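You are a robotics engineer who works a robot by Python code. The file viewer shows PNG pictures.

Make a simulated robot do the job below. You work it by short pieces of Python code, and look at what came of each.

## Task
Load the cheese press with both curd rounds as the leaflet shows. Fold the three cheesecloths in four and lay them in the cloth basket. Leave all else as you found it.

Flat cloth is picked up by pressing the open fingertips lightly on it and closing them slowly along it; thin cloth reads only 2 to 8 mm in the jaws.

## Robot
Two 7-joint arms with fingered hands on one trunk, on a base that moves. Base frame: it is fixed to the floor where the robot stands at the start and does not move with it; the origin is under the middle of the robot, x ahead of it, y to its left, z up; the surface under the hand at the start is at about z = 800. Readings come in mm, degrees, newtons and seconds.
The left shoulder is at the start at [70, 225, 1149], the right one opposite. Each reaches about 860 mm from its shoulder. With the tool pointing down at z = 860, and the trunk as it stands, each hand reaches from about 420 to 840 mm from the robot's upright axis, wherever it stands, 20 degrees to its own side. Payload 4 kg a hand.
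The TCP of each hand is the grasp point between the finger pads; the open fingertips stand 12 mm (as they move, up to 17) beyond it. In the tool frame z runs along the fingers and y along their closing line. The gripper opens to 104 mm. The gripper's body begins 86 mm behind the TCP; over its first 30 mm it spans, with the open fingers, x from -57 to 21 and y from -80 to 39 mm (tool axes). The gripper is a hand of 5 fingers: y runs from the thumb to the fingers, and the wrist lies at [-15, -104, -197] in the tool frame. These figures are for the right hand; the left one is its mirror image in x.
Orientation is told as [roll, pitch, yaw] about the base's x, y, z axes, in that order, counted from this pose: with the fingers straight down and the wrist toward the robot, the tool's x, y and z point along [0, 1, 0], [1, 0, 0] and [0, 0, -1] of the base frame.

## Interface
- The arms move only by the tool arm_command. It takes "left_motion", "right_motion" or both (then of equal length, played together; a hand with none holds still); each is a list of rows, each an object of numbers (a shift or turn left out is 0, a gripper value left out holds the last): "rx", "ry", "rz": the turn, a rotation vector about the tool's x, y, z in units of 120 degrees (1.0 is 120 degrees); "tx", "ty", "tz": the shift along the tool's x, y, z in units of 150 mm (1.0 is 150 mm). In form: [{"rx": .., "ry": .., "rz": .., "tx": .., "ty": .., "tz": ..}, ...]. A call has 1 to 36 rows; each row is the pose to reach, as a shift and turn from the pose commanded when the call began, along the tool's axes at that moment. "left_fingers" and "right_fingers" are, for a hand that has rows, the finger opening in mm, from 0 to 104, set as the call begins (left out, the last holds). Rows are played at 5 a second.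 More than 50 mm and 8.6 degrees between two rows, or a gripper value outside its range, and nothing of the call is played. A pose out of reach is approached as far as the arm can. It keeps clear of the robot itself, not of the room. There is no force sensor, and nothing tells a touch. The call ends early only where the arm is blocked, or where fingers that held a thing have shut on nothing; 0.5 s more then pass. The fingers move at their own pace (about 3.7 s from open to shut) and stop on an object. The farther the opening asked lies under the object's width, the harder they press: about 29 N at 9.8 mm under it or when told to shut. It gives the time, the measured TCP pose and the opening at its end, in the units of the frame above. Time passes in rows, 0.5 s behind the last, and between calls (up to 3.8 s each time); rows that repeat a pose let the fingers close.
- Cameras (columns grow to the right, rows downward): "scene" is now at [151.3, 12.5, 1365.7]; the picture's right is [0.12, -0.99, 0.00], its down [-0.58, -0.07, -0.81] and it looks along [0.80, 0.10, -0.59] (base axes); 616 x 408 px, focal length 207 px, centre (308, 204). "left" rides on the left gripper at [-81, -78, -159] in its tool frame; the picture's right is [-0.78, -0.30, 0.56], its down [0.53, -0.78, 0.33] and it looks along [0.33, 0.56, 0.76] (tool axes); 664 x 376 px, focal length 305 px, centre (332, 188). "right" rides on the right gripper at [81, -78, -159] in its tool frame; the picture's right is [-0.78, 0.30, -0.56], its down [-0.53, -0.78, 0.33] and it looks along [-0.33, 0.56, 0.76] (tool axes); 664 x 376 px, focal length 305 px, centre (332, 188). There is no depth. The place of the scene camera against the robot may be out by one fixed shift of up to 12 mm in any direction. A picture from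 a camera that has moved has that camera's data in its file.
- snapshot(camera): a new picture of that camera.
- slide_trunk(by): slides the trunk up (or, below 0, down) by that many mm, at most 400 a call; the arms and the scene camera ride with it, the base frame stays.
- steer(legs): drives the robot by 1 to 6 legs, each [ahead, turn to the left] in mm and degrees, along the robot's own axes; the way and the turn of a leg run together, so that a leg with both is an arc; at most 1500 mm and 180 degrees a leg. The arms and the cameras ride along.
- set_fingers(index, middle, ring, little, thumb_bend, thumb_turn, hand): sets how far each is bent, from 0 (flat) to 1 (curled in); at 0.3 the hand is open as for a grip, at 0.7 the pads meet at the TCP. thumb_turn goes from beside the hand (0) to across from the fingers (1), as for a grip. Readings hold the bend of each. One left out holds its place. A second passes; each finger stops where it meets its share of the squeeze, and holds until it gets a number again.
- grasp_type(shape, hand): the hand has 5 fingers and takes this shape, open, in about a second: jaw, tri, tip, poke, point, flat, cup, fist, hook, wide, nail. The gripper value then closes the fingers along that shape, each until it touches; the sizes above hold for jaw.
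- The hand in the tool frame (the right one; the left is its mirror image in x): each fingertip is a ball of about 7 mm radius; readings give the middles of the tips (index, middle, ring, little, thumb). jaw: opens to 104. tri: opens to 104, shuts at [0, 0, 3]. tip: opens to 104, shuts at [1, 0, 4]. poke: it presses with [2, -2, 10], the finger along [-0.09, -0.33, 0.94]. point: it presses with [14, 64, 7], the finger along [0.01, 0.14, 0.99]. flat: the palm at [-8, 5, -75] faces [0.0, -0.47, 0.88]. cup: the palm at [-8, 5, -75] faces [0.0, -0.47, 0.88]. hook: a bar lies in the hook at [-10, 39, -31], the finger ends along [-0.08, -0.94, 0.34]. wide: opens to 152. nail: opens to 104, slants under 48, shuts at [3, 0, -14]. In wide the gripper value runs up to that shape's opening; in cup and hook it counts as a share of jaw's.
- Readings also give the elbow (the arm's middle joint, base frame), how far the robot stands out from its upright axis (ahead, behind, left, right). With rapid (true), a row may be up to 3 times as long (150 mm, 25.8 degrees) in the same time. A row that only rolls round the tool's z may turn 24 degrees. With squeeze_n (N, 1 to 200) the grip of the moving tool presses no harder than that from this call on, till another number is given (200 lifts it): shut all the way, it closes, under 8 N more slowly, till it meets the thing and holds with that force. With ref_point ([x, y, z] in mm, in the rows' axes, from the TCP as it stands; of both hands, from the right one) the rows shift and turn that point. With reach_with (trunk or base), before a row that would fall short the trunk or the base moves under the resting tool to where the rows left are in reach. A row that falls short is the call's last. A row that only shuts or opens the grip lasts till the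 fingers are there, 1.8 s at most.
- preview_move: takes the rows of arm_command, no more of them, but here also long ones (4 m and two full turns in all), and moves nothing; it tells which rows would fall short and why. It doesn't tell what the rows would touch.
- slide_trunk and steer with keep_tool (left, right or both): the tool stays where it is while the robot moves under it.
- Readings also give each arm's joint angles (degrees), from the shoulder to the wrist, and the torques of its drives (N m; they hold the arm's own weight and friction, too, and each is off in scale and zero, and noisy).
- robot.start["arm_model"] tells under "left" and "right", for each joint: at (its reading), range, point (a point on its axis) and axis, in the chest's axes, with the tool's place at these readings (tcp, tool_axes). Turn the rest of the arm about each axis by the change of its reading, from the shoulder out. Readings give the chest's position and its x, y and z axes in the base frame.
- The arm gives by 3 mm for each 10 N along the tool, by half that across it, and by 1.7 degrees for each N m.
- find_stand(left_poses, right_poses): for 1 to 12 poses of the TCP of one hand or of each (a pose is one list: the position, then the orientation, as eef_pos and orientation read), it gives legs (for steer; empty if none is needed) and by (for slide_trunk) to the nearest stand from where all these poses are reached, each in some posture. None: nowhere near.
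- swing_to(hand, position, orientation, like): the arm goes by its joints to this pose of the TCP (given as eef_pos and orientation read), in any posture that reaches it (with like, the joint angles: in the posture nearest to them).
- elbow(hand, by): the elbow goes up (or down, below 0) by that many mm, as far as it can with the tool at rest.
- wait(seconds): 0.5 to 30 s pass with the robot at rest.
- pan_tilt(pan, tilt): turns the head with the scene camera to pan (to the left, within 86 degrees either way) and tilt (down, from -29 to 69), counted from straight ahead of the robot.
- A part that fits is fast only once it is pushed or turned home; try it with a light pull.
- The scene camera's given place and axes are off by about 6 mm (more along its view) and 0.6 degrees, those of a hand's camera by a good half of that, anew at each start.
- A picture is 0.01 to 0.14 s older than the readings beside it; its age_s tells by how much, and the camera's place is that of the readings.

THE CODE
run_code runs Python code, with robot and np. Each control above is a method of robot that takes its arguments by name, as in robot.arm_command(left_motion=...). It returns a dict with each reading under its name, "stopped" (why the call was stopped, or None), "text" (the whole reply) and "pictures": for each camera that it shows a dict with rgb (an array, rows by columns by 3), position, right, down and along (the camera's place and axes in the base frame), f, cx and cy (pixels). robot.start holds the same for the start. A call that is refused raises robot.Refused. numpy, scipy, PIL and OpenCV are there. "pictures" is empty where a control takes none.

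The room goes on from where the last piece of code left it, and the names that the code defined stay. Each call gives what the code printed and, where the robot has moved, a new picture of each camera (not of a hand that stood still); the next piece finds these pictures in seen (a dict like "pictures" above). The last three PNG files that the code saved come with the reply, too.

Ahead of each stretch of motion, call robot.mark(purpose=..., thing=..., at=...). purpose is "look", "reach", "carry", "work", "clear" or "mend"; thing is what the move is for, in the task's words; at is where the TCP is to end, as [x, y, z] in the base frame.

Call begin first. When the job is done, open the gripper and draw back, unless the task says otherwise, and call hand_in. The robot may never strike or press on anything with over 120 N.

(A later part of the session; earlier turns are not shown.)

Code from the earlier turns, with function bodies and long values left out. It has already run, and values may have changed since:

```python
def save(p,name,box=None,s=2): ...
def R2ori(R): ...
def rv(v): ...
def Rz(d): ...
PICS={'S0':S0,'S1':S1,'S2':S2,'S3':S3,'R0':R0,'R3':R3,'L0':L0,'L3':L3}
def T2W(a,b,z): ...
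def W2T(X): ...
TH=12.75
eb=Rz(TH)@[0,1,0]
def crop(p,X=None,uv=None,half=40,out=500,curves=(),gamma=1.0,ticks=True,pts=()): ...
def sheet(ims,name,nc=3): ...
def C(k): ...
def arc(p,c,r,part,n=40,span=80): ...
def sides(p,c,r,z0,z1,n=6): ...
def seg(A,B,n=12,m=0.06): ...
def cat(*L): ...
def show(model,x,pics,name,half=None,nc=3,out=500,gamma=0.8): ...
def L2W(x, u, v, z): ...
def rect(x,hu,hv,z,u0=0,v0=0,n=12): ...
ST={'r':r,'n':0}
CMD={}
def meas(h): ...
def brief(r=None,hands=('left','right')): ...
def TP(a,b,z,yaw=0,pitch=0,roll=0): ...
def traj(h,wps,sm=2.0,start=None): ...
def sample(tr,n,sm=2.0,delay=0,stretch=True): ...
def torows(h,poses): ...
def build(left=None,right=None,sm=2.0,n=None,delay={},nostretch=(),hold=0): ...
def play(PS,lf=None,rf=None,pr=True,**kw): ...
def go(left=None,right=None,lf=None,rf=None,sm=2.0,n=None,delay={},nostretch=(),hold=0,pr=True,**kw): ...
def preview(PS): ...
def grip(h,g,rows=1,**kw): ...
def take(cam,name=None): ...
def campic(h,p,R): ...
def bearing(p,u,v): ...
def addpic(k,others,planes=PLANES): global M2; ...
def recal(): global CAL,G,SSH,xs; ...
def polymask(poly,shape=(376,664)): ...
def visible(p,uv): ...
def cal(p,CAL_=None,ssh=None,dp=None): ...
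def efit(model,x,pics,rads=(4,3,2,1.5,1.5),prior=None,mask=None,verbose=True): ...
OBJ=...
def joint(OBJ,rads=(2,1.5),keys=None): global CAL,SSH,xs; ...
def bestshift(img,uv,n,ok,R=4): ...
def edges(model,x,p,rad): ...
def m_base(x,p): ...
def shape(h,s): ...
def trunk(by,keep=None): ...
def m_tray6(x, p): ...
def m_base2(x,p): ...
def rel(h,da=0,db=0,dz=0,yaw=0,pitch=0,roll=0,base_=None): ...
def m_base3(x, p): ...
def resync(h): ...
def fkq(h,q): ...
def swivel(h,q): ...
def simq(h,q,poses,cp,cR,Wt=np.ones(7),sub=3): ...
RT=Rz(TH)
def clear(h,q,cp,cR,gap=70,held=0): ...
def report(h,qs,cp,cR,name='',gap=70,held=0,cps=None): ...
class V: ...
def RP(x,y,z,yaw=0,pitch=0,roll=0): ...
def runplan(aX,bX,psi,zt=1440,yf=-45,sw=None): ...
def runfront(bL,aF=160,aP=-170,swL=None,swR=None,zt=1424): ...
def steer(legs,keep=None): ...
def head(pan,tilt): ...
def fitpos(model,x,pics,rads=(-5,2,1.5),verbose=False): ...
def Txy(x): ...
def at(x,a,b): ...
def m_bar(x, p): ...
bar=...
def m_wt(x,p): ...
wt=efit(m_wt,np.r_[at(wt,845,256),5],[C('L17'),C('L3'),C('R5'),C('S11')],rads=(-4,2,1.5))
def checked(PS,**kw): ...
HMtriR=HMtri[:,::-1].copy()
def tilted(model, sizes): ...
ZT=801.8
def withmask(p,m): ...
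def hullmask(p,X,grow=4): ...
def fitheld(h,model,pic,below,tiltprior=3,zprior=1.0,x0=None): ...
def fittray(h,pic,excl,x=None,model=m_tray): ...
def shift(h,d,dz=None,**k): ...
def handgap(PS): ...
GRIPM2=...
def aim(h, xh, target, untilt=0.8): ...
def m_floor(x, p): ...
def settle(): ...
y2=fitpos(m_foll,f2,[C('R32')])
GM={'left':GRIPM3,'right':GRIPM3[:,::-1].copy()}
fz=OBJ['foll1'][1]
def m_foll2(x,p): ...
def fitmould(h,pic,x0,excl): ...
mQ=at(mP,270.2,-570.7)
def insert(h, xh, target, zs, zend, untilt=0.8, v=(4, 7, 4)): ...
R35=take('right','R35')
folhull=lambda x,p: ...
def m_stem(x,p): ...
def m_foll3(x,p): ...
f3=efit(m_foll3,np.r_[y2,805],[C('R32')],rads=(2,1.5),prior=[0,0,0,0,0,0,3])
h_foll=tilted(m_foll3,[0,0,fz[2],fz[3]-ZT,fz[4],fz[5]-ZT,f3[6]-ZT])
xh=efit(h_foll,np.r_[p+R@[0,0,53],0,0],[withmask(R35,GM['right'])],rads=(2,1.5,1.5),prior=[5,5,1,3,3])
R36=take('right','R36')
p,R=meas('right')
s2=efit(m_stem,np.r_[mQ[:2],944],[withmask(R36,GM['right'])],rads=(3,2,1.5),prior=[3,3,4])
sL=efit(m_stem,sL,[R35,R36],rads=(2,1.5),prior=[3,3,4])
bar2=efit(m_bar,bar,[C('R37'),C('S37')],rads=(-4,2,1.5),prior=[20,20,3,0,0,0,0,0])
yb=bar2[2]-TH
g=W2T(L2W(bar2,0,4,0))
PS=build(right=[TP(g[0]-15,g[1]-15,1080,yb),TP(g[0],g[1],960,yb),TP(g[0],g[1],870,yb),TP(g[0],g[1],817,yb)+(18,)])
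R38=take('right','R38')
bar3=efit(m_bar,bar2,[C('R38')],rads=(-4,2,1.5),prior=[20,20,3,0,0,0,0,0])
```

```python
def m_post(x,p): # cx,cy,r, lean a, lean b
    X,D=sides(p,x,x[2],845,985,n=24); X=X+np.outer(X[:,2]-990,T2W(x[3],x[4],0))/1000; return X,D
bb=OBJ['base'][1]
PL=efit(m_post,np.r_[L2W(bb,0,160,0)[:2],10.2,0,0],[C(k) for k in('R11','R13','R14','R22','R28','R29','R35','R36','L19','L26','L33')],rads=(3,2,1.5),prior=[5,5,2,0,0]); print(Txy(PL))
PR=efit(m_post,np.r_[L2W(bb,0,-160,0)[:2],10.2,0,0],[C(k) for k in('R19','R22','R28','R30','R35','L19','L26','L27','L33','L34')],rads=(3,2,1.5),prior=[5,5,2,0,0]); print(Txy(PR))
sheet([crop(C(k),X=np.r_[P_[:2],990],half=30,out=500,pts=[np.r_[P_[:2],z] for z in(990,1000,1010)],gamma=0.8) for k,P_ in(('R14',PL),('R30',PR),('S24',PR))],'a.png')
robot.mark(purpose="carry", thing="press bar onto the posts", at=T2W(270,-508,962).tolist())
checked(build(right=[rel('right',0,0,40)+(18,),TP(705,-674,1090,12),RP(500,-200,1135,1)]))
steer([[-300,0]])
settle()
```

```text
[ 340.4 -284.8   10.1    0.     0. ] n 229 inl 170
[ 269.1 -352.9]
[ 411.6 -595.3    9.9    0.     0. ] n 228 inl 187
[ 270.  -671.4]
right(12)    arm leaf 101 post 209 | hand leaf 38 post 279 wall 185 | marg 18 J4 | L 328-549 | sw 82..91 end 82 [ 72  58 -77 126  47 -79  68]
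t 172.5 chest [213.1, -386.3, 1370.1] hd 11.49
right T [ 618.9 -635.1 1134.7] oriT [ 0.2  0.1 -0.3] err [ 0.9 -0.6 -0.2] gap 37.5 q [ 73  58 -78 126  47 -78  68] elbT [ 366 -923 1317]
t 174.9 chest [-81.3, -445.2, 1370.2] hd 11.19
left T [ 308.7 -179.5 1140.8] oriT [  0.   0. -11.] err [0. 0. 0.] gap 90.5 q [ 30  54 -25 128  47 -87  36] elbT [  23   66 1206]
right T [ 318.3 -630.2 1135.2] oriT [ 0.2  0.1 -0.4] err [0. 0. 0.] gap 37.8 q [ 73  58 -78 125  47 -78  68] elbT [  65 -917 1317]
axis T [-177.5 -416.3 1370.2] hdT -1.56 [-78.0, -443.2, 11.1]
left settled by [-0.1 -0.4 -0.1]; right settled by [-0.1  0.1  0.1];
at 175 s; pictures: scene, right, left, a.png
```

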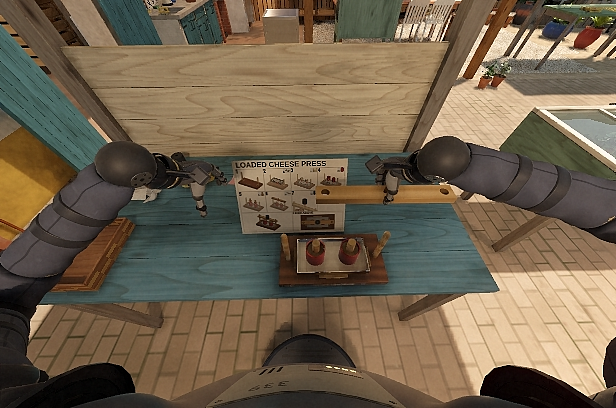

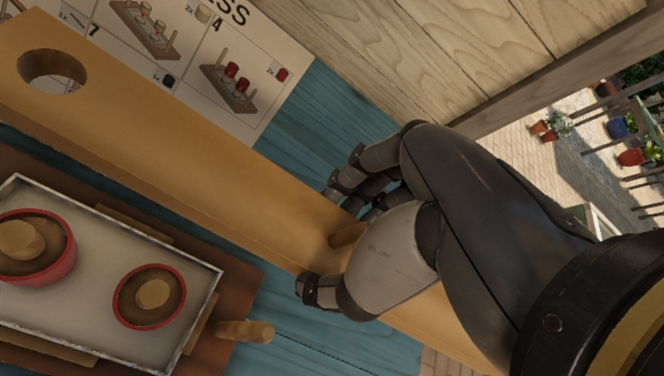

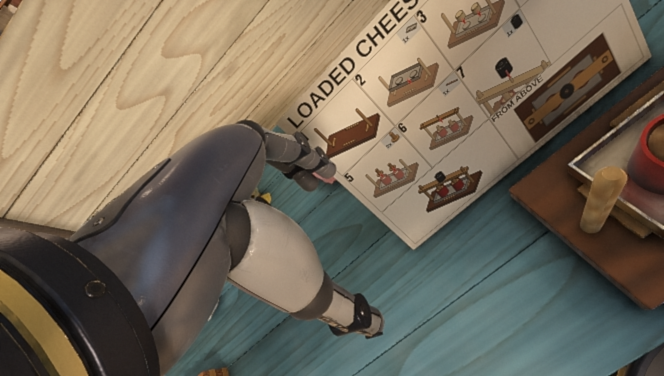

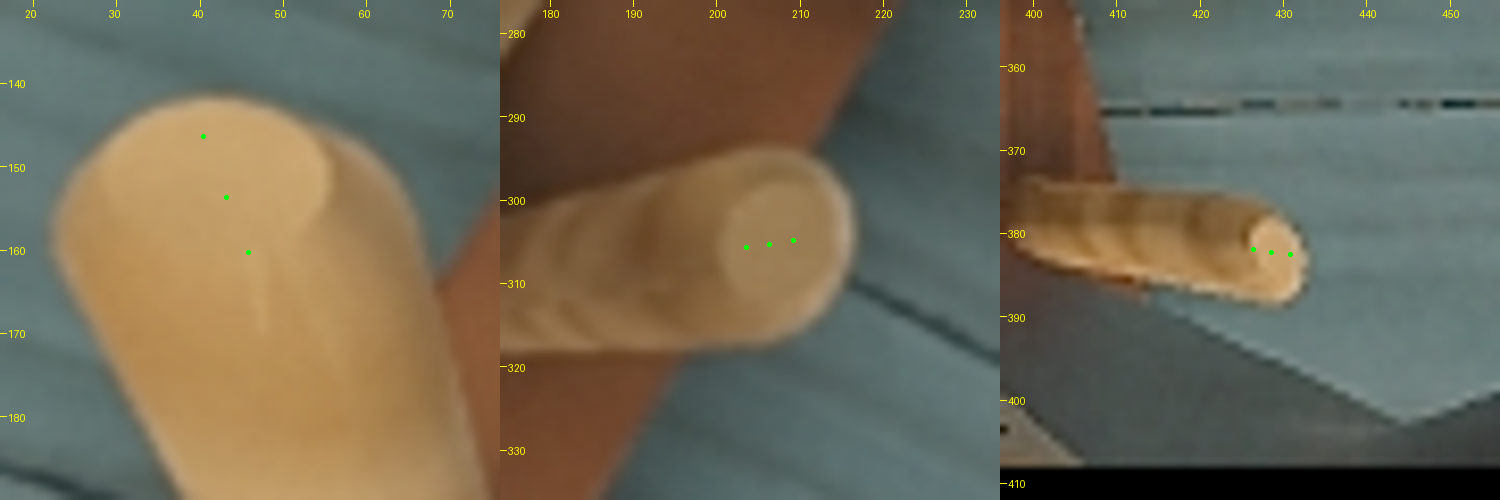

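```python
def m_bar6(x,p): # top-face centre xyz, rotvec (table axes, deg)
    R=RT@rv(np.radians(x[3:6])); c=np.array(x[:3]); q=dict(position=R.T@(np.array(p['position'])-c))
    z=[0,0,0]; X,D=cat(rect(z,24.3,185.3,0,n=30),arc(q,[0,160,0],11.4,'all',n=28),arc(q,[0,-160,0],11.4,'all',n=28),seg([-24.3,-185,-19.5],[-24.3,185,-19.5],24))
    return X@R.T+c,D@R.T
GRIPM4=polymask([(0,215),(68,228),(120,178),(185,130),(245,112),(272,122),(315,138),(338,175),(344,200),(325,210),(305,222),(318,245),(326,272),(360,268),(374,282),(372,305),(335,316),(300,326),(228,292),(222,330),(200,376),(0,376)])[:,::-1].copy()
def fitbar(x0,pics,rads=(-6,3,2,1.5)):
    x=efit(m_bar6,x0,pics,rads=rads,prior=[5,5,2,3,3,3]); p,R=meas('right'); Rb=RT@rv(np.radians(x[3:6]))
    print('bar T',np.round(W2T(x[:3]),1),'rot',np.round(x[3:],2),'in tool',np.round(R.T@(x[:3]-p),1),'holes',np.round(W2T(x[:3]+Rb@[0,160,-19.5]),1),np.round(W2T(x[:3]+Rb@[0,-160,-19.5]),1)); return x
R39=withmask(take('right','R39'),GRIPM4); S39=take('scene','S39')
p,R=CMD['right']; ST['r']['right_eef_pos']=p.tolist(); ST['r']['right_orientation']=R2ori(R).tolist()
xb=fitbar(np.r_[p+R@[-4,-1.5,-4.5],0,0,-0.4],[R39,S39])
sheet([crop(R39,uv=(250,188),half=250,out=750,pts=m_bar6(xb,R39)[0],gamma=0.8)]+show(m_bar6,xb,[S39],None,out=750),'a.png',2)
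```

```text
[ 448.8 -548.5 1139.1    0.8    0.9   -0.2] n 280 inl 220
bar T [ 316.7 -634.  1139.1] rot [ 0.75  0.91 -0.21] in tool [-4.  -1.5 -3.8] holes [ 317.  -473.8 1121.7] [ 315.7 -793.8 1117.5]
at 175 s; pictures: a.png
```

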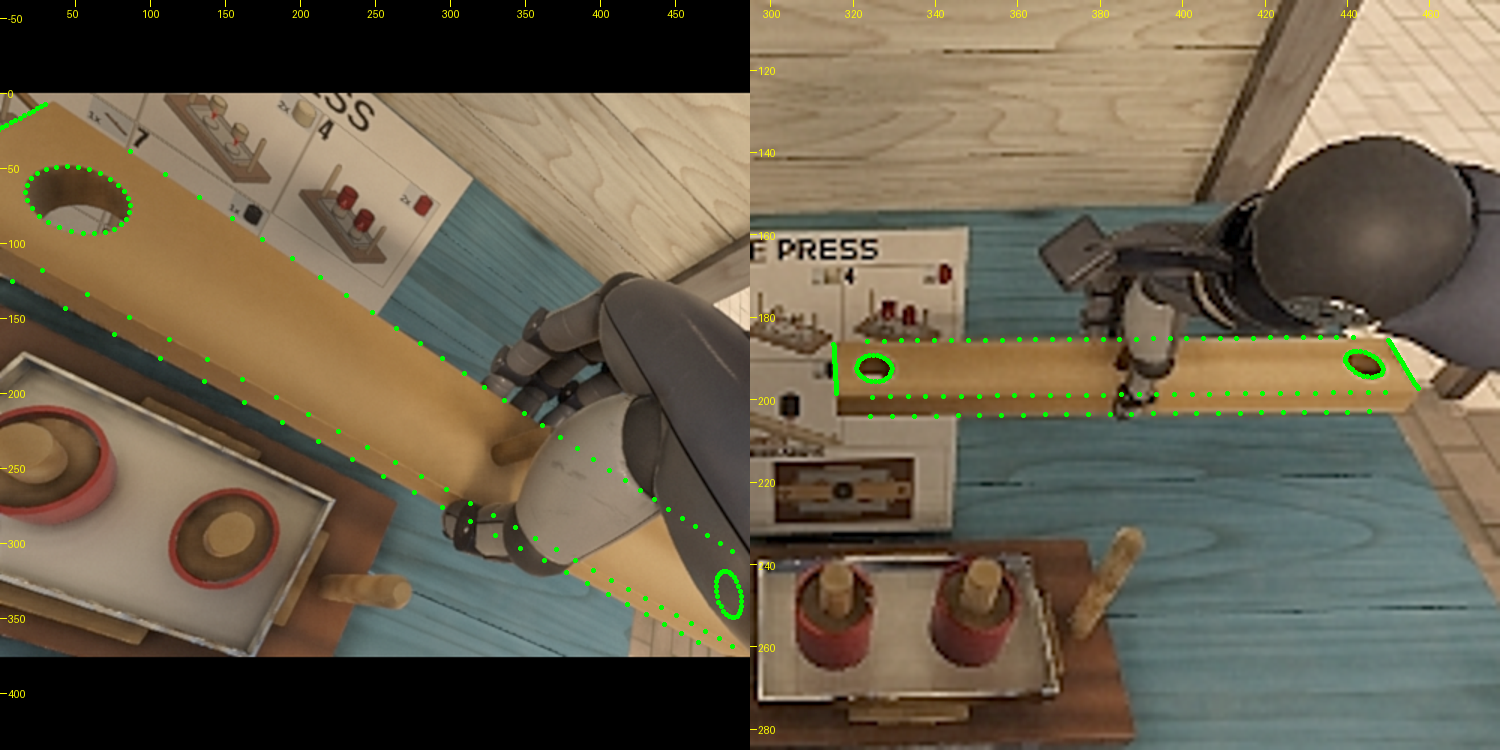

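```python
def barpose(xb,ref,ztop,a=269.6,b=-512.1,yaw=0.12):
    p,R=ref; Rb=RT@rv(np.radians(xb[3:6])); Q=RT@Rz(yaw)@Rb.T
    return (T2W(a,b,ztop)-Q@(xb[:3]-p),Q@R)
ref=CMD['right']
checked(build(right=[barpose(xb,ref,1085),barpose(xb,ref,1033)+(20,)]))
R40=withmask(take('right','R40'),GRIPM4); S40=take('scene','S40'); L40=take('left','L40')
p,R=meas('right')
xb=fitbar(np.r_[p+R@[-4,-1.5,-3.8],0,0,0.1],[R40,S40],rads=(3,2,1.5))
def m_postlow(x,p): return sides(p,x,10,850,975,n=24)
print('postL in R40',Txy(efit(m_postlow,PL[:2],[withmask(R40,np.maximum(GRIPM4,hullmask(R40,m_bar6(xb,R40)[0][m_bar6(xb,R40)[0]@eb<-335])))],rads=(3,2,1.5),prior=[2,2])))
sheet([crop(R40,uv=(90,100),half=100,out=750,pts=np.vstack([m_bar6(xb,R40)[0],m_postlow(PL,R40)[0]]),gamma=0.8)]+show(m_bar6,xb,[S40],None,out=750),'a.png',2)
```

```text
right(8)     arm leaf 366 post 214 | hand leaf 174 post 128 wall 584 | marg 15 J4 | L 314-336 | sw 78..82 end 78 [ 62  36 -90 124  24 -88  87]
t 177.7 chest [-79.5, -444.6, 1370.3] hd 11.19
right T [ 272.7 -508.7 1029.3] oriT [-0.5 -0.8 -0.1] err [ 1.5 -0.6  0.1] gap 38.1 q [ 61  36 -89 124  24 -88  87] elbT [ 125 -830 1236]
[ 377.7 -439.3 1032.8   -0.5   -0.3   -1. ] n 213 inl 136
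bar T [ 271.4 -511.8 1032.8] rot [-0.52 -0.26 -1.04] in tool [-3.1 -1.2 -3.5] holes [ 274.4 -352.  1011.9] [ 268.6 -671.9 1014.8]
[ 340.4 -285.8] n 36 inl 35
postL in R40 [ 269.  -353.9]
at 178 s; pictures: scene, right, a.png
```

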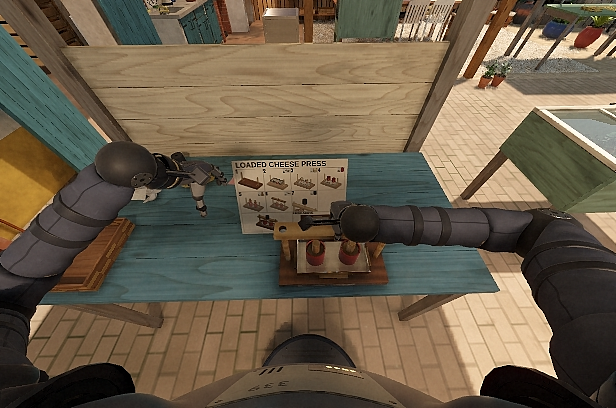

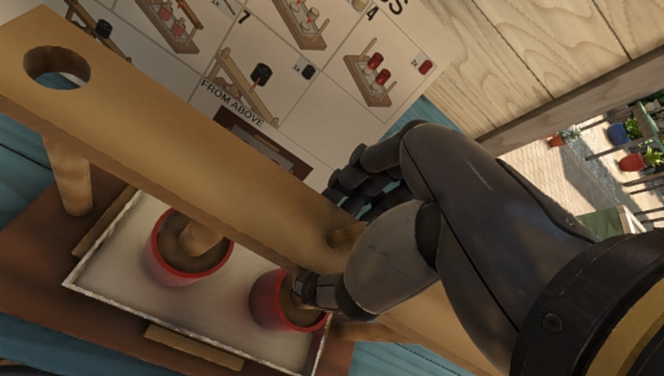

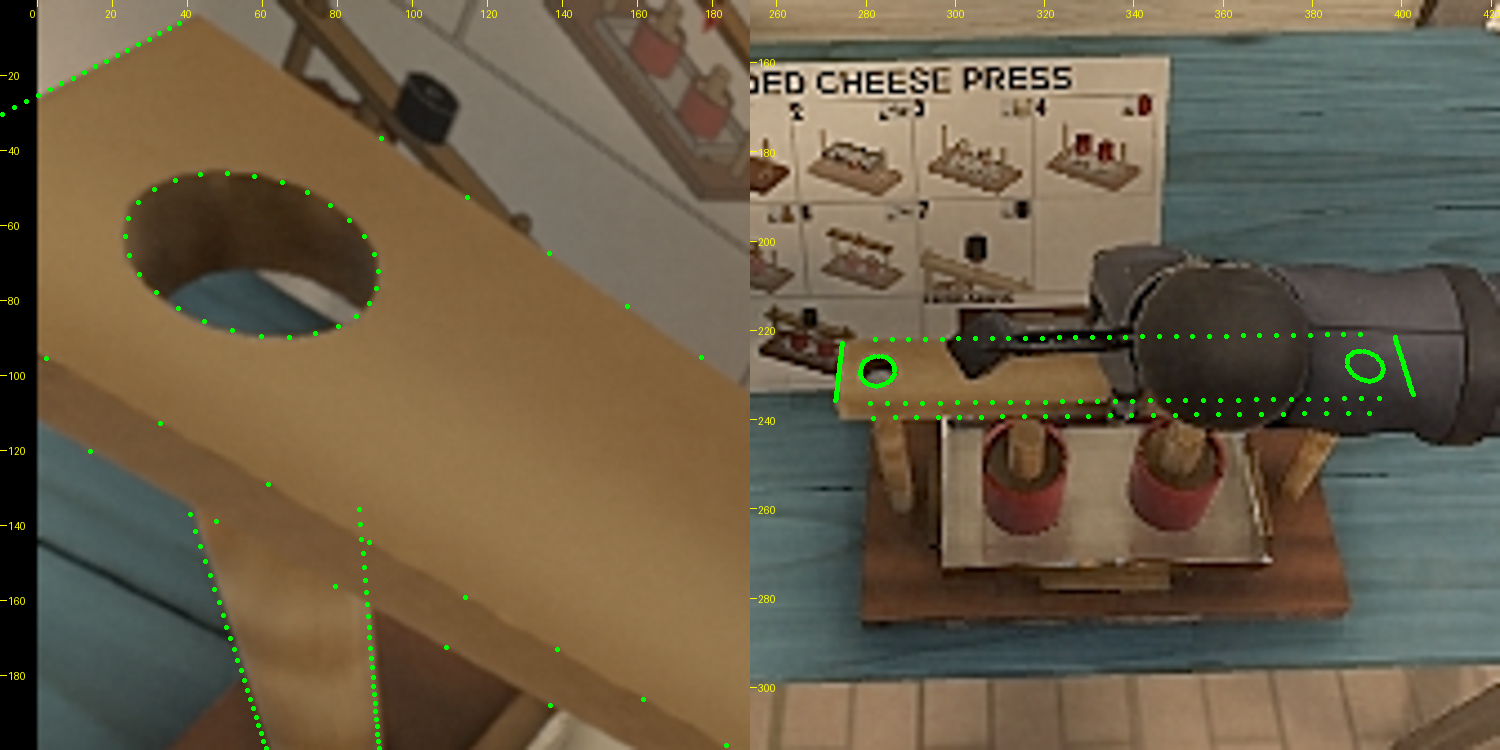

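```python
resync('right'); ref=CMD['right']
go(right=[barpose(xb,ref,1028,269.5,-512.3)+(4,1)],sm=1,hold=1)
R41=withmask(take('right','R41'),GRIPM4); S41=take('scene','S41')
xb=fitbar(np.r_[T2W(269.5,-512.3,1028),0,0,0.1],[R41,S41],rads=(3,2,1.5))
sheet([crop(R41,uv=(250,188),half=250,out=900,pts=m_bar6(xb,R41)[0],gamma=0.8)],'a.png',2)
```

```text
t 178.7 chest [-79.4, -444.6, 1370.2] hd 11.19
right T [ 270.5 -509.6 1024.1] oriT [ 0.  -0.5  1.2] err [-0.1 -0.4 -0.4] gap 38.6 q [ 61  37 -90 124  24 -86  86] elbT [ 123 -834 1238]
[ 376.3 -441.1 1027.1    0.5   -0.1    0.2] n 210 inl 130
bar T [ 269.7 -513.3 1027.1] rot [ 0.51 -0.14  0.21] in tool [-3.7 -0.9 -3. ] holes [ 269.1 -353.1 1009. ] [ 270.3 -673.1 1006.2]
at 179 s; pictures: scene, right, a.png
```

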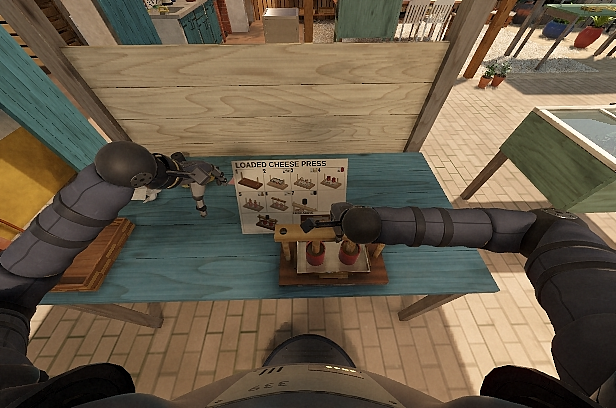

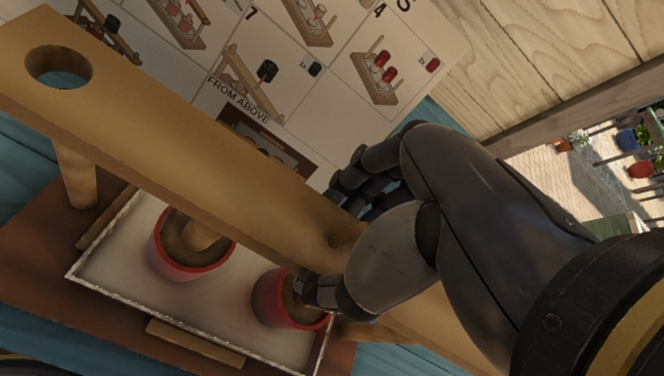

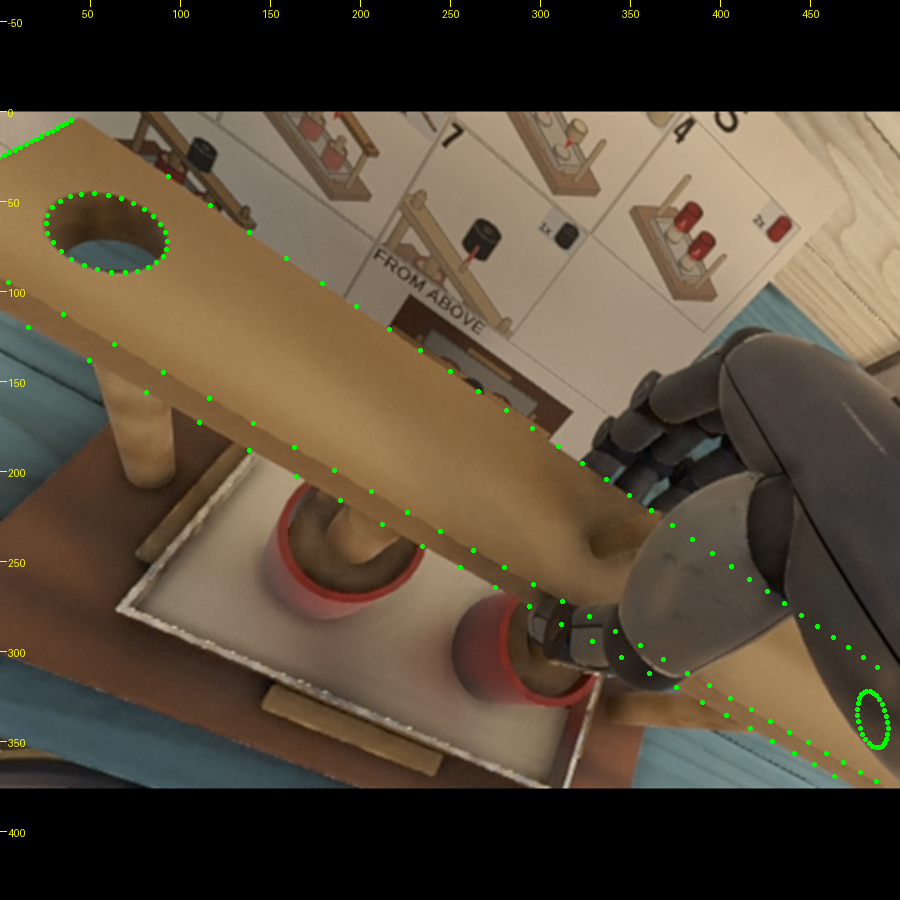

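```python
go(right=[rel('right',0,0.6,-24,0,0,-0.2)+(6,)],sm=1.5)
R42=withmask(take('right','R42'),GRIPM4); S42=take('scene','S42')
xb=fitbar(np.r_[T2W(269.6,-512.5,1003.5),0.3,0,0.1],[R42,S42],rads=(-4,3,2,1.5))
if abs(xb[3])<1.2 and xb[2]<1007:
    go(right=[rel('right',0,0,970-xb[2])+(9,),rel('right',0,0,965-xb[2])+(4,)],sm=1.5)
    R43=withmask(take('right','R43'),GRIPM4); S43=take('scene','S43')
    xb=fitbar(np.r_[T2W(269.6,-512.5,966.5),0,0,0.1],[R43,S43],rads=(-4,3,2,1.5))
```

```text
t 180.2 chest [-79.2, -444.6, 1370.2] hd 11.19
right T [ 270.4 -508.5 1000.2] oriT [-0.  -0.5  1. ] err [-0.2  0.1 -0.3] gap 38.6 q [ 59  37 -91 122  21 -83  87] elbT [ 118 -832 1226]
[ 375.9 -440.  1003.3    1.    -0.1    0.2] n 220 inl 157
bar T [ 269.5 -512.1 1003.3] rot [ 0.99 -0.14  0.18] in tool [-3.6 -1.  -3.1] holes [ 269.  -351.8  986.6] [ 270.  -671.8  981. ]
t 181.8 chest [-79.6, -444.7, 1369.3] hd 11.19
right T [ 270.5 -508.6  962.7] oriT [-0.  -0.5  1. ] err [-0.1 -0.1  0.5] gap 38.6 q [ 56  36 -94 118  16 -79  89] elbT [ 113 -827 1212]
[ 376.  -440.4  966.7   -0.    -0.     0.2] n 195 inl 137
bar T [ 269.5 -512.5  966.7] rot [-0.03 -0.05  0.2 ] in tool [-3.8 -1.  -4. ] holes [ 269.  -352.5  947.1] [ 270.1 -672.5  947.3]
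at 182 s; pictures: scene, right
```

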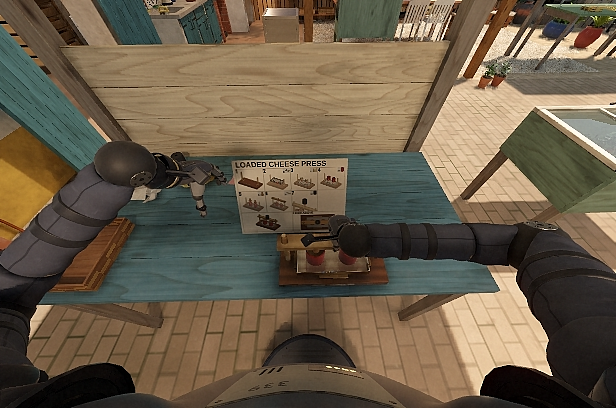

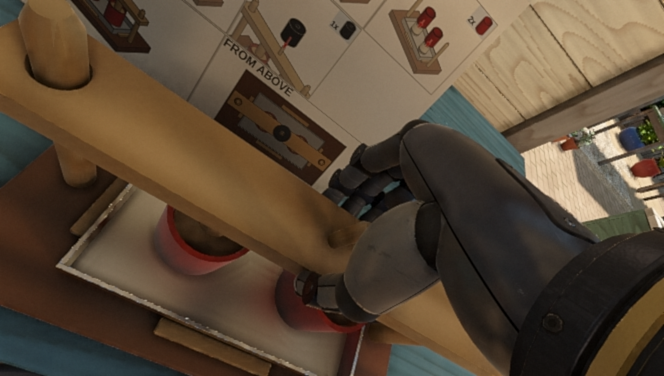

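```python
robot.mark(purpose="clear", thing="press bar", at=T2W(310,-670,1140).tolist())
grip('right',78,rows=1)
checked(build(right=[rel('right',0,0,55)+(28,),RP(480,-250,1140,0)]))
S44=take('scene','S44'); R44=take('right','R44')
robot.mark(purpose="reach", thing="press weight", at=T2W(845,257,842).tolist())
shape('right','tri')
steer([[0,58.6],[512,0]])
head(-25,52)
```

```text
t 183.3 chest [-79.8, -444.6, 1369.3] hd 11.19
right T [ 270.6 -508.6  962.5] oriT [ 0.  -0.5  1.2] err [-0.   0.   0.3] gap 80.2 q [ 56  36 -94 117  16 -79  88] elbT [ 113 -827 1212]
right(9)     arm leaf 335 post 176 | hand leaf 144 post 95 wall 601 | marg 13 J4 | L 304-363 | sw 78..86 end 86 [ 74  68 -79 129  50 -73  65]
t 185.6 chest [-79.7, -444.6, 1370.4] hd 11.19
right T [ 296.8 -679.2 1140.7] oriT [ 0.2  0.2 -1.2] err [-0.4 -0.3  0.7] gap 80.2 q [ 73  69 -78 129  50 -73  64] elbT [  13 -946 1334]
t 192.1 chest [98.1, 42.0, 1370.4] hd 69.91
left T [ 154.9  557.4 1139. ] oriT [-0.1  0.3 47.6] err [0. 0. 0.] gap 90.5 q [ 30  54 -25 128  47 -87  36] elbT [-204  438 1206]
right T [ 574.2  287.1 1139. ] oriT [ 0.2  0.4 57.4] err [0. 0. 0.] gap 97.5 q [ 73  68 -78 129  50 -74  64] elbT [ 655  -96 1333]
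axis T [ 105.    19.3 1370.4] hdT 57.16 [96.7, 37.0, 69.8]
at 194 s; pictures: scene, right, left
```

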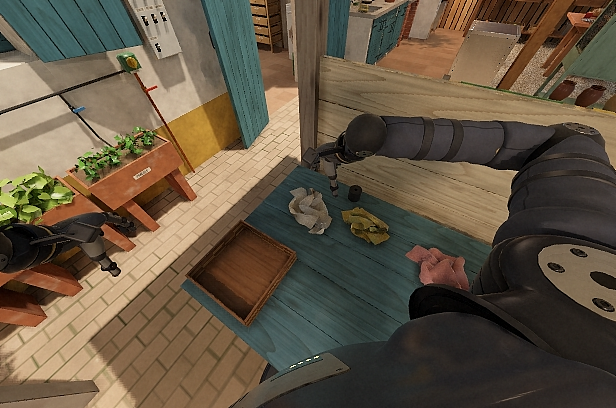

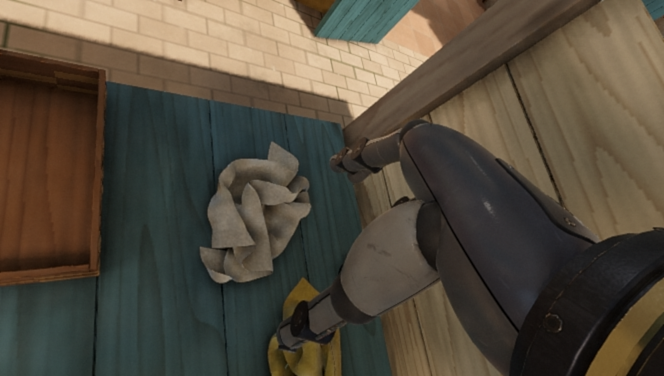

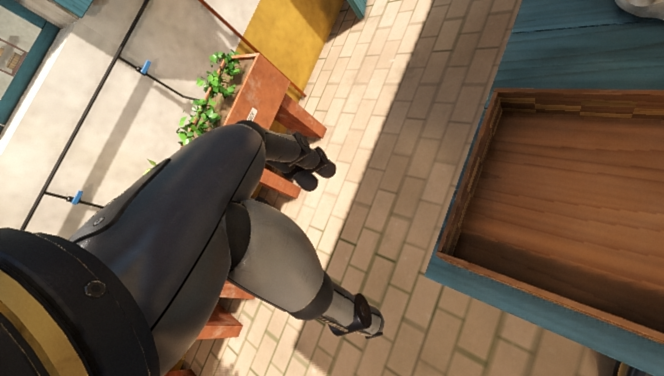

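```python
settle()
S45=take('scene','S45'); R45=take('right','R45'); L45=take('left','L45')
w2=fitpos(m_wt,wt,[C('S45')]); print(Txy(w2),Txy(wt))
a2,b2=Txy(wt)
checked(build(right=[TP(a2-50,b2,1040,42),TP(a2,b2,940,38),TP(a2,b2,885,38)+(28,),TP(a2,b2,842,38)+(18,)]),rf=80)
R46=take('right','R46'); PICS['R46']['mask']=HMtriR
w3=efit(m_wt,wt,[C('R46'),C('S45'),C('L17')],rads=(-4,2,1.5),prior=[10,10,2,3,1,2]); print(Txy(w3))
show(m_wt,w3,[C('R46')],'a.png',out=700,gamma=0.5)
if np.linalg.norm(w3[:2]-meas('right')[0][:2])<3:
    grip('right',38,rows=2,squeeze_n=28); print(ST['r']['right_fingertips'],ST['r']['right_joint torques'])
```

```text
left settled by [-2.  -3.4  1. ]; right settled by [-2.  -3.1  1.3]; 
[844.9 255.4] [845.3 256.8]
right(15)    arm leaf 166 post 415 | hand leaf 358 post 636 wall 35 | marg 15 J4 | L 317-598 | sw 86..104 end 104 [ 51  48 -86  49  53 -22  48]
t 200.3 chest [96.8, 38.2, 1370.8] hd 69.91
right T [846.2 257.5 841.4] oriT [-0.2  0.1 37.8] err [ 0.9  0.7 -0.6] gap 80.5 q [ 51  48 -86  49  53 -22  48] elbT [ 624  -19 1223]
[767.9 437.1  28.5 856.7 801.1   6.5] n 155 inl 134
[845.4 256.9]
t 202.0 chest [96.9, 38.2, 1370.8] hd 69.91
right T [846.2 257.2 841.3] oriT [-0.2  0.2 37.8] err [ 0.9  0.4 -0.7] gap 42.7 q [ 51  48 -86  49  53 -22  48] elbT [ 624  -19 1223]
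[[9.8, 31.5, 3.3], [-9.1, 30.3, 4.8], [-24.5, -6.6, -61.9], [-36.1, -8.0, -66.7], [0.1, -34.1, 2.9]] [13.95, 8.62, 5.99, 1.31, -0.15, 0.31, 0.13]
at 202 s; pictures: scene, right, a.png
```

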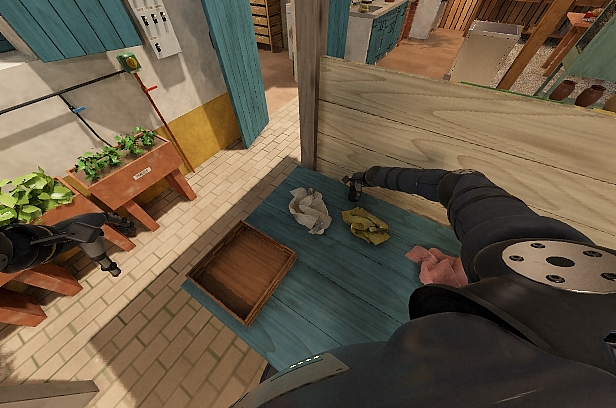

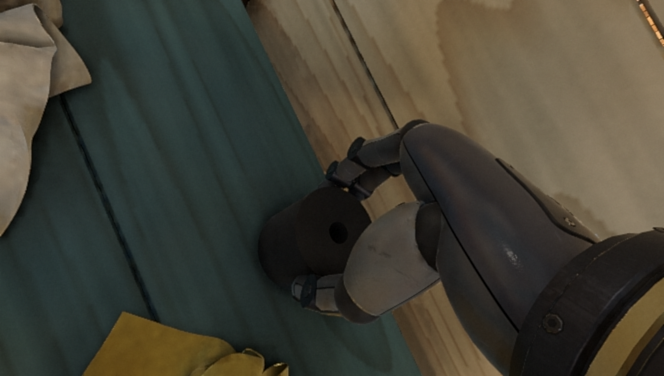

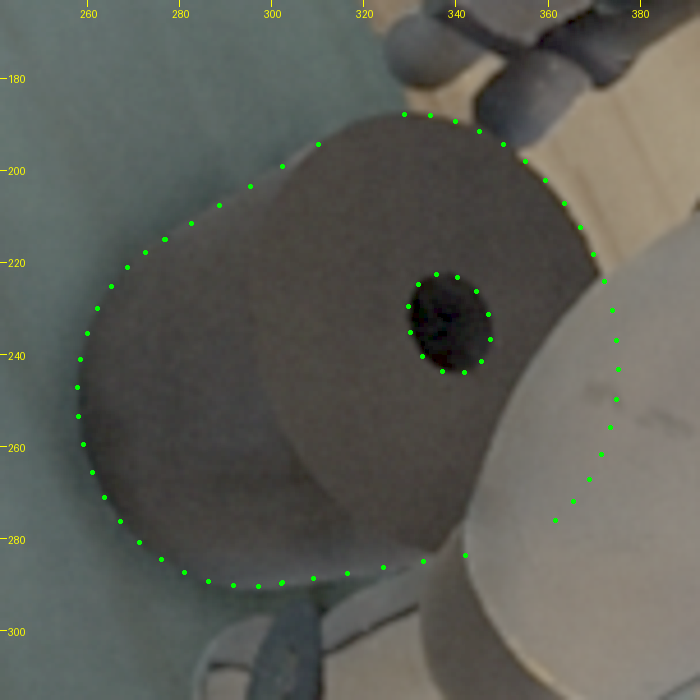

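```python
robot.mark(purpose="carry", thing="press weight onto the bar's pin", at=T2W(270,-512,1007).tolist())
checked(build(right=[rel('right',0,0,40)+(14,),TP(800,257,1020,42)+(36,),RP(490,-230,1140,0)+(36,)]))
print(ST['r']['right_fingertips'],ST['r']['right_joint torques'])
R47=take('right','R47')
GM['right']=GRIPM2[:,::-1].copy()
h_wt=tilted(m_wt,[0,0,28.5,55.2,0,6.5])
xh=fitheld('right',h_wt,R47,841.3-801.5,zprior=4)
crop(R47,uv=(315,240),half=70,out=700,pts=h_wt(xh,R47)[0],gamma=0.5).save('a.png')
```

```text
right(17)    arm leaf 166 post 415 | hand leaf 354 post 645 wall 36 | marg 16 J4 | L 318-595 | sw 84..104 end 84 [ 73  64 -77 128  49 -76  66]
t 205.8 chest [97.5, 39.3, 1370.5] hd 69.91
right T [ 563.1  304.4 1139.2] oriT [-0.1  0.2 57. ] err [ 0.9  1.6 -0.7] gap 44.6 q [ 72  63 -76 128  49 -77  66] elbT [ 656  -69 1324]
[[10.3, 29.9, 3.7], [-9.1, 30.3, 4.8], [-25.1, -4.2, -65.9], [-37.4, -5.5, -71.3], [0.1, -34.1, 2.9]] [14.73, 2.29, 12.68, 1.98, -1.0, 0.61, 0.18]
held: T [ 561.3  303.7 1099.6] tilt a,b [0.4 0.5] in tool [ 1.2 -1.4 39.6]
at 206 s; pictures: scene, right, a.png
```

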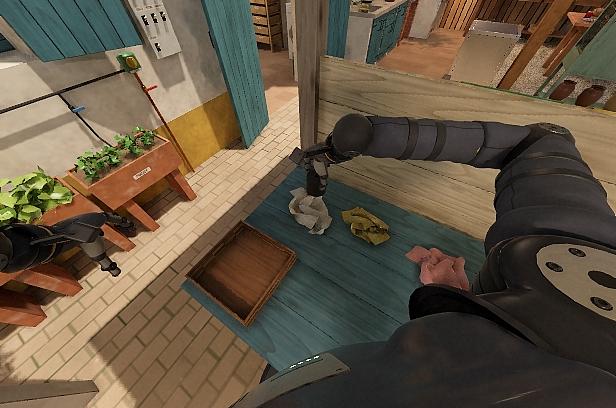

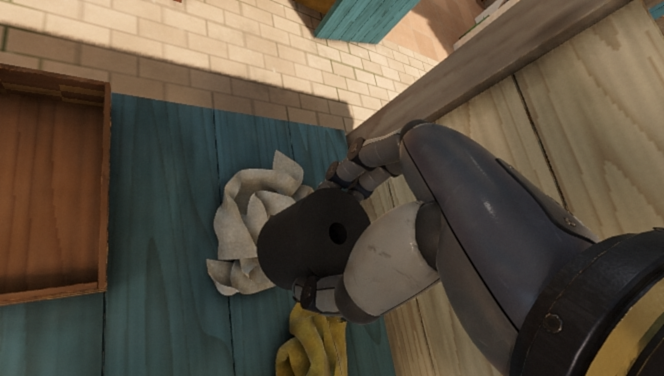

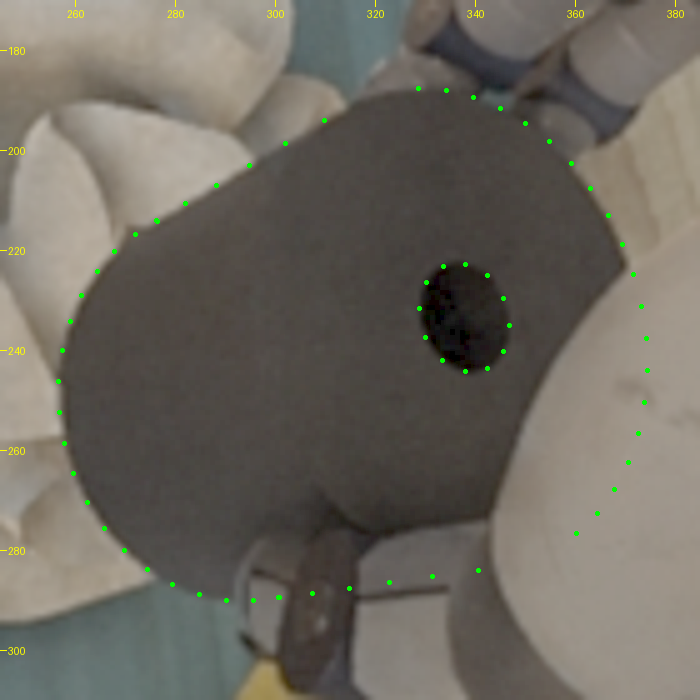

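```python
steer([[0,-102]])
head(-18,58)
settle()
checked(build(right=[TP(269.5,-512.5,1100,-45),TP(269.5,-512.5,1052,-45)+(22,)]))
R48=take('right','R48'); S48=take('scene','S48')
xh=fitheld('right',h_wt,R48,39.6,zprior=2)
m=np.maximum(GM['right'],hullmask(R48,h_wt(xh,R48)[0]))
xbb=efit(m_bar6,np.r_[T2W(269.5,-512.5,966.7),0,0,0.15],[withmask(R48,m),S48],rads=(-4,2,1.5),prior=[3,3,1,0,0,0.5]); print('bar',W2T(xbb[:3]),xbb[5])
sheet([crop(R48,uv=(250,220),half=170,out=750,pts=np.vstack([h_wt(xh,R48)[0],m_bar6(xbb,R48)[0]]),gamma=0.6)]+show(m_bar6,xbb,[S48],None,out=750),'a.png',2)
```

```text
t 210.5 chest [97.4, 37.5, 1370.5] hd -34.13
left T [ 613.7 -164.  1139.8] oriT [ -0.    0.2 -56.4] err [0. 0. 0.] gap 90.5 q [ 30  54 -25 128  47 -87  36] elbT [ 586  213 1206]
right T [ 270.5 -500.5 1138.6] oriT [  0.    0.2 -47.1] err [0. 0. 0.] gap 44.6 q [ 72  64 -76 128  49 -77  66] elbT [-114 -500 1324]
axis T [ 103.3   15.1 1370.5] hdT -46.88 [99.1, 40.7, -34.0]
left settled by [ 0.4  0.1 -0.1]; right settled by [1.1 0.7 0.1]; 
right(6)     arm leaf 361 post 232 | hand leaf 194 post 109 wall 638 | marg 17 J4 | L 322-347 | sw 84..88 end 88 [ 62  63 -82 122  37 -65  67]
t 213.7 chest [97.8, 37.5, 1370.5] hd -34.06
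right T [ 268.5 -511.6 1053. ] oriT [ -0.1   0.1 -45.2] err [-1.   0.9  1. ] gap 44.8 q [ 61  63 -80 122  37 -65  66] elbT [-120 -492 1294]
held: T [ 267.9 -509.6 1013.5] tilt a,b [ 0.4 -0.3] in tool [ 1.  -1.8 39.5]
[ 375.5 -441.   966.3    0.     0.     0.3] n 221 inl 87
bar [ 268.95 -513.03  966.34] 0.3468794429835154
at 214 s; pictures: scene, right, left, a.png
```

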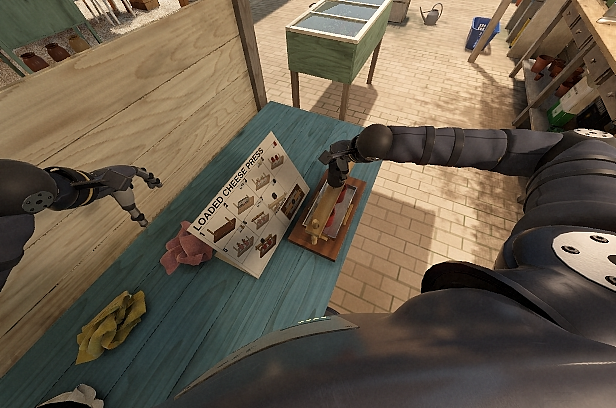

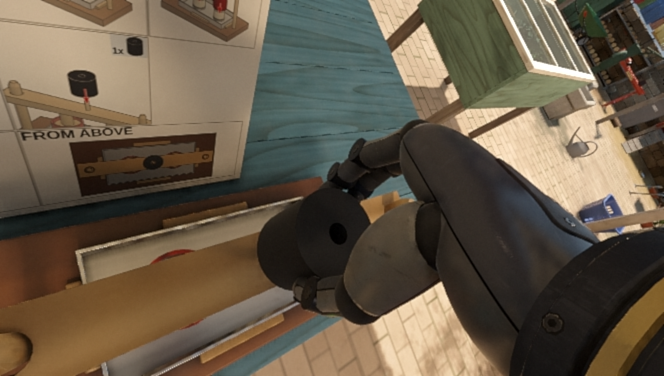

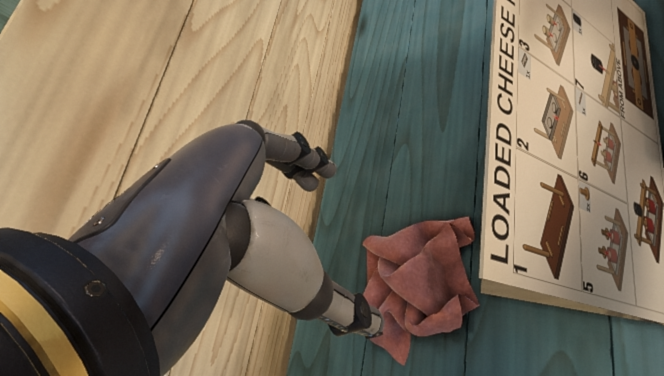

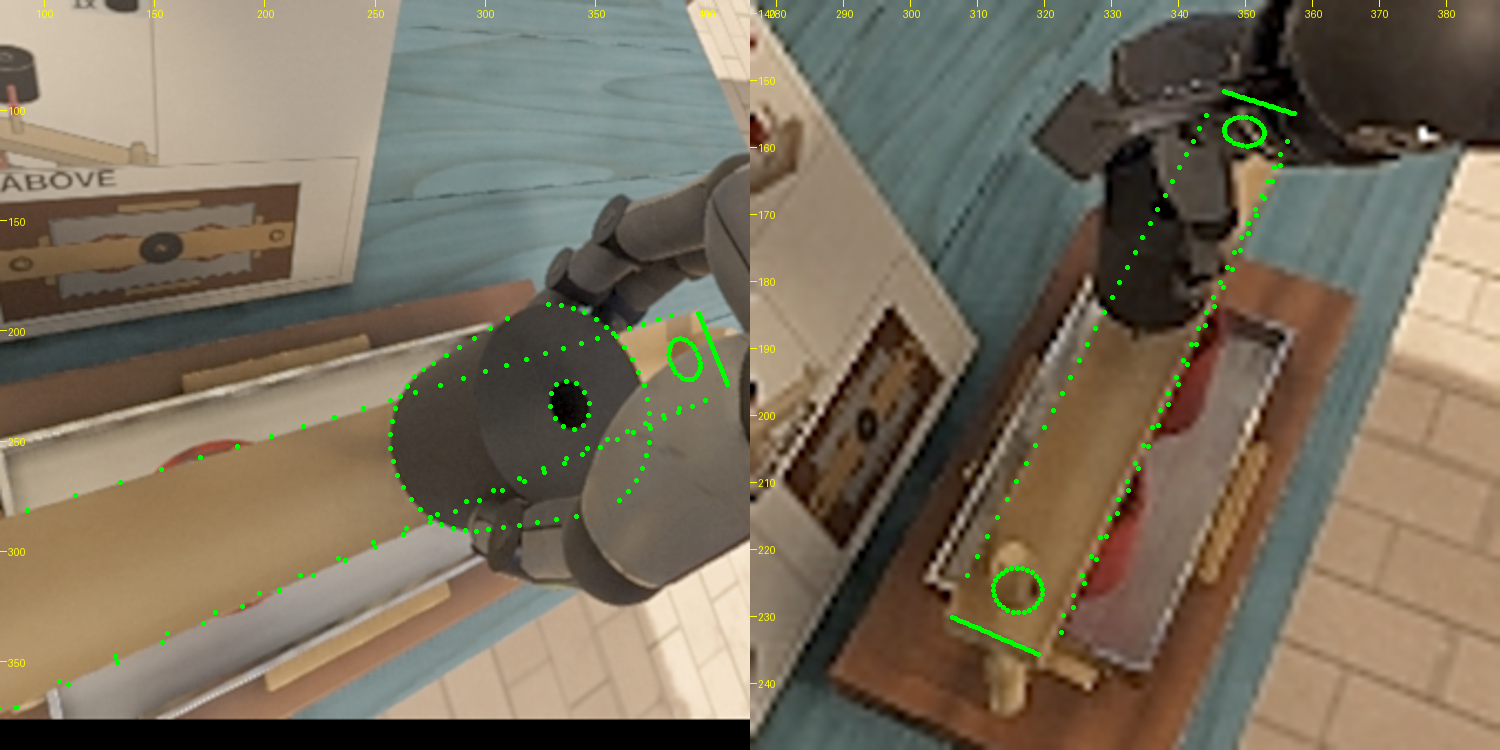

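```python
sheet([crop(C(k),X=T2W(269.3,-512.6,980),half=22,out=500,pts=[T2W(269.3,-512.6,z) for z in(966.7,996)],gamma=0.8) for k in('R44','S44')],'b.png')
insert('right',xh,T2W(269.3,-512.6,0),1003,966,v=(4,7,4))
R49=take('right','R49'); xh2=fitheld('right',h_wt,R49,39.5,zprior=6)
print(ST['r']['right_fingertips'],ST['r']['right_joint torques'])
crop(R49,uv=(315,240),half=80,out=700,pts=h_wt(xh2,R49)[0],gamma=0.5).save('a.png')
```

```text
t 214.8 chest [97.9, 37.6, 1370.5] hd -34.06
right T [ 269.8 -513.9 1042. ] oriT [ -0.3  -0.2 -45.2] err [-0.3  0.4 -0.5] gap 44.8 q [ 60  63 -81 121  35 -64  67] elbT [-118 -491 1289]
trim [ 0.2 -0.3  0. ]
t 216.9 chest [97.4, 38.4, 1370.4] hd -34.06
right T [ 270.2 -515.1 1007.9] oriT [ -0.3  -0.3 -45.2] err [-0.2 -0.4  2.4] gap 44.8 q [ 58  61 -83 117  30 -60  69] elbT [-114 -489 1277]
held: T [ 269.6 -513.7  968.4] tilt a,b [-0.2  0. ] in tool [ 0.8 -1.6 39.5]
[[7.8, 29.8, 3.9], [-9.1, 30.3, 4.8], [-25.1, -4.2, -65.9], [-37.4, -5.5, -71.3], [-1.3, -34.3, 2.8]] [12.27, 4.22, 10.36, 3.72, -0.65, 0.37, 0.17]
at 217 s; pictures: scene, right, b.png, a.png
```

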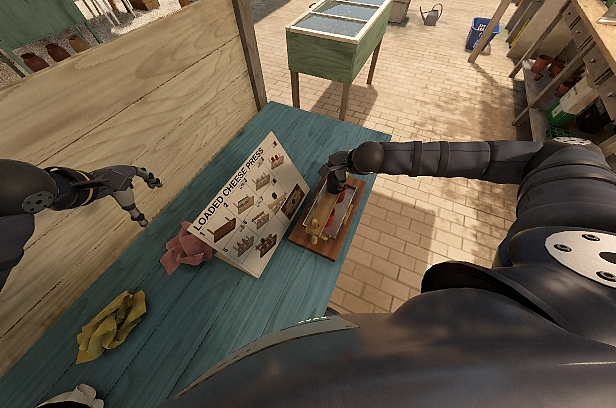

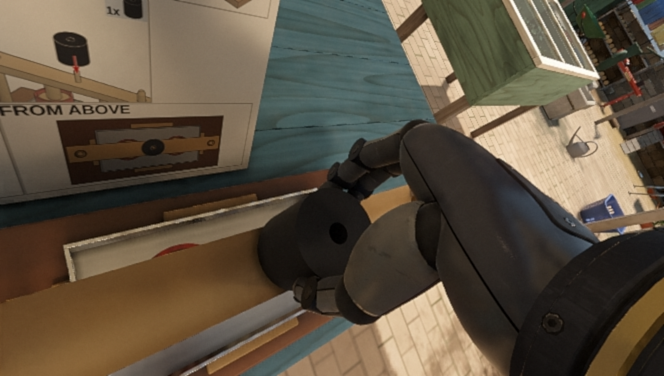

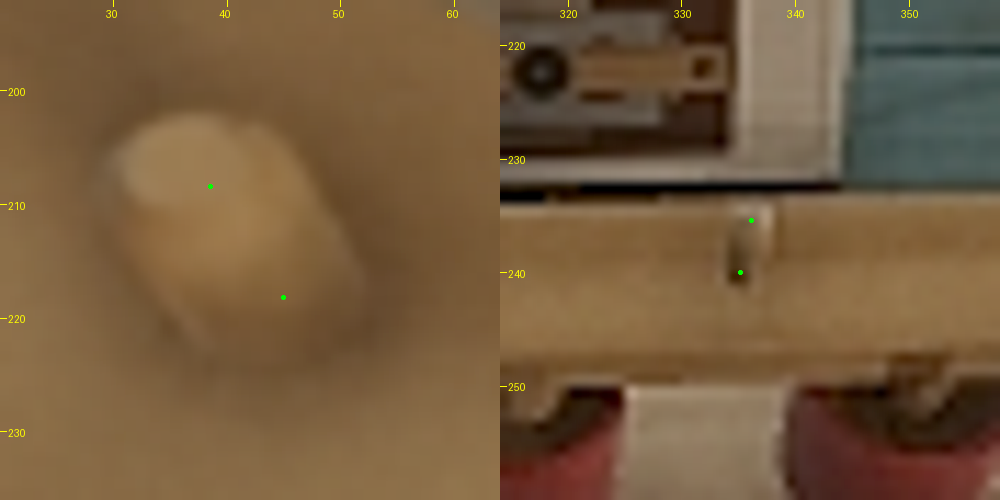

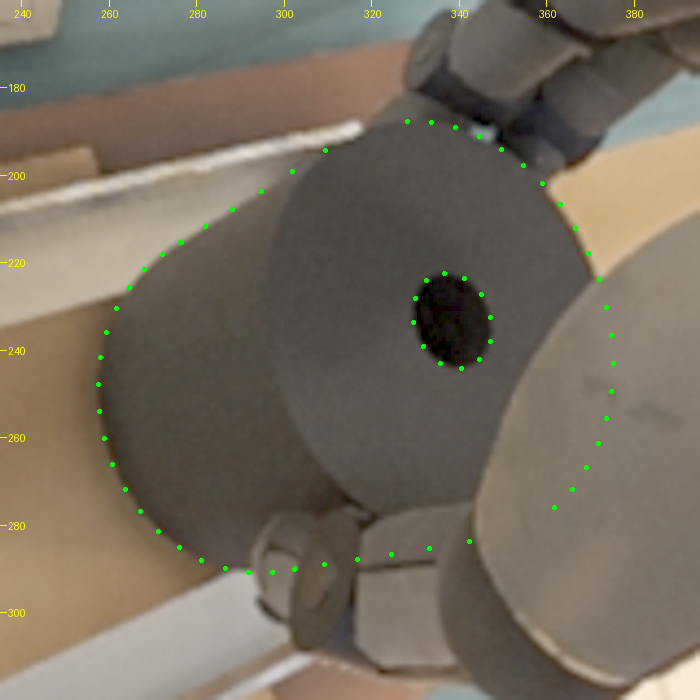

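```python
robot.mark(purpose="clear", thing="press weight", at=RP(480,-200,1150)[0].tolist())
grip('right',80,rows=1)
checked(build(right=[rel('right',0,0,50)+(26,),RP(490,-225,1150,5)]))
R50=take('right','R50'); S50=take('scene','S50')
xw=efit(h_wt,np.r_[T2W(269.5,-513,966.7),0,0],[R50,S50,C('R49')][:2],rads=(-3,2,1.5),prior=[3,3,5,2,2]); print(W2T(xw[:3]),xw[3:])
save(R50,'a.png',s=2); crop(S50,X=T2W(270,-512,920),half=50,out=800,gamma=0.8).save('b.png')
```

```text
t 219.0 chest [97.1, 38.8, 1370.3] hd -34.06
right T [ 270.5 -514.8 1004.8] oriT [ -0.3  -0.3 -45.2] err [ 0.1 -0.1 -0.7] gap 81.0 q [ 57  61 -83 117  30 -60  69] elbT [-113 -489 1276]
right(7)     arm leaf 338 post 196 | hand leaf 173 post 93 wall 632 | marg 16 J4 | L 319-366 | sw 83..89 end 83 [ 73  64 -75 128  52 -74  61]
t 220.8 chest [97.1, 38.9, 1370.5] hd -34.06
right T [ 273.8 -494.8 1149.8] oriT [ -0.2  -0.2 -41.8] err [-0.8  0.1 -0.2] gap 81.0 q [ 72  64 -75 128  52 -74  61] elbT [-118 -499 1327]
[ 376.5 -441.7  968.3    0.1    0. ] n 127 inl 104
[ 269.72 -513.9   968.25] [0.15 0.03]
at 221 s; pictures: scene, right, a.png, b.png
```

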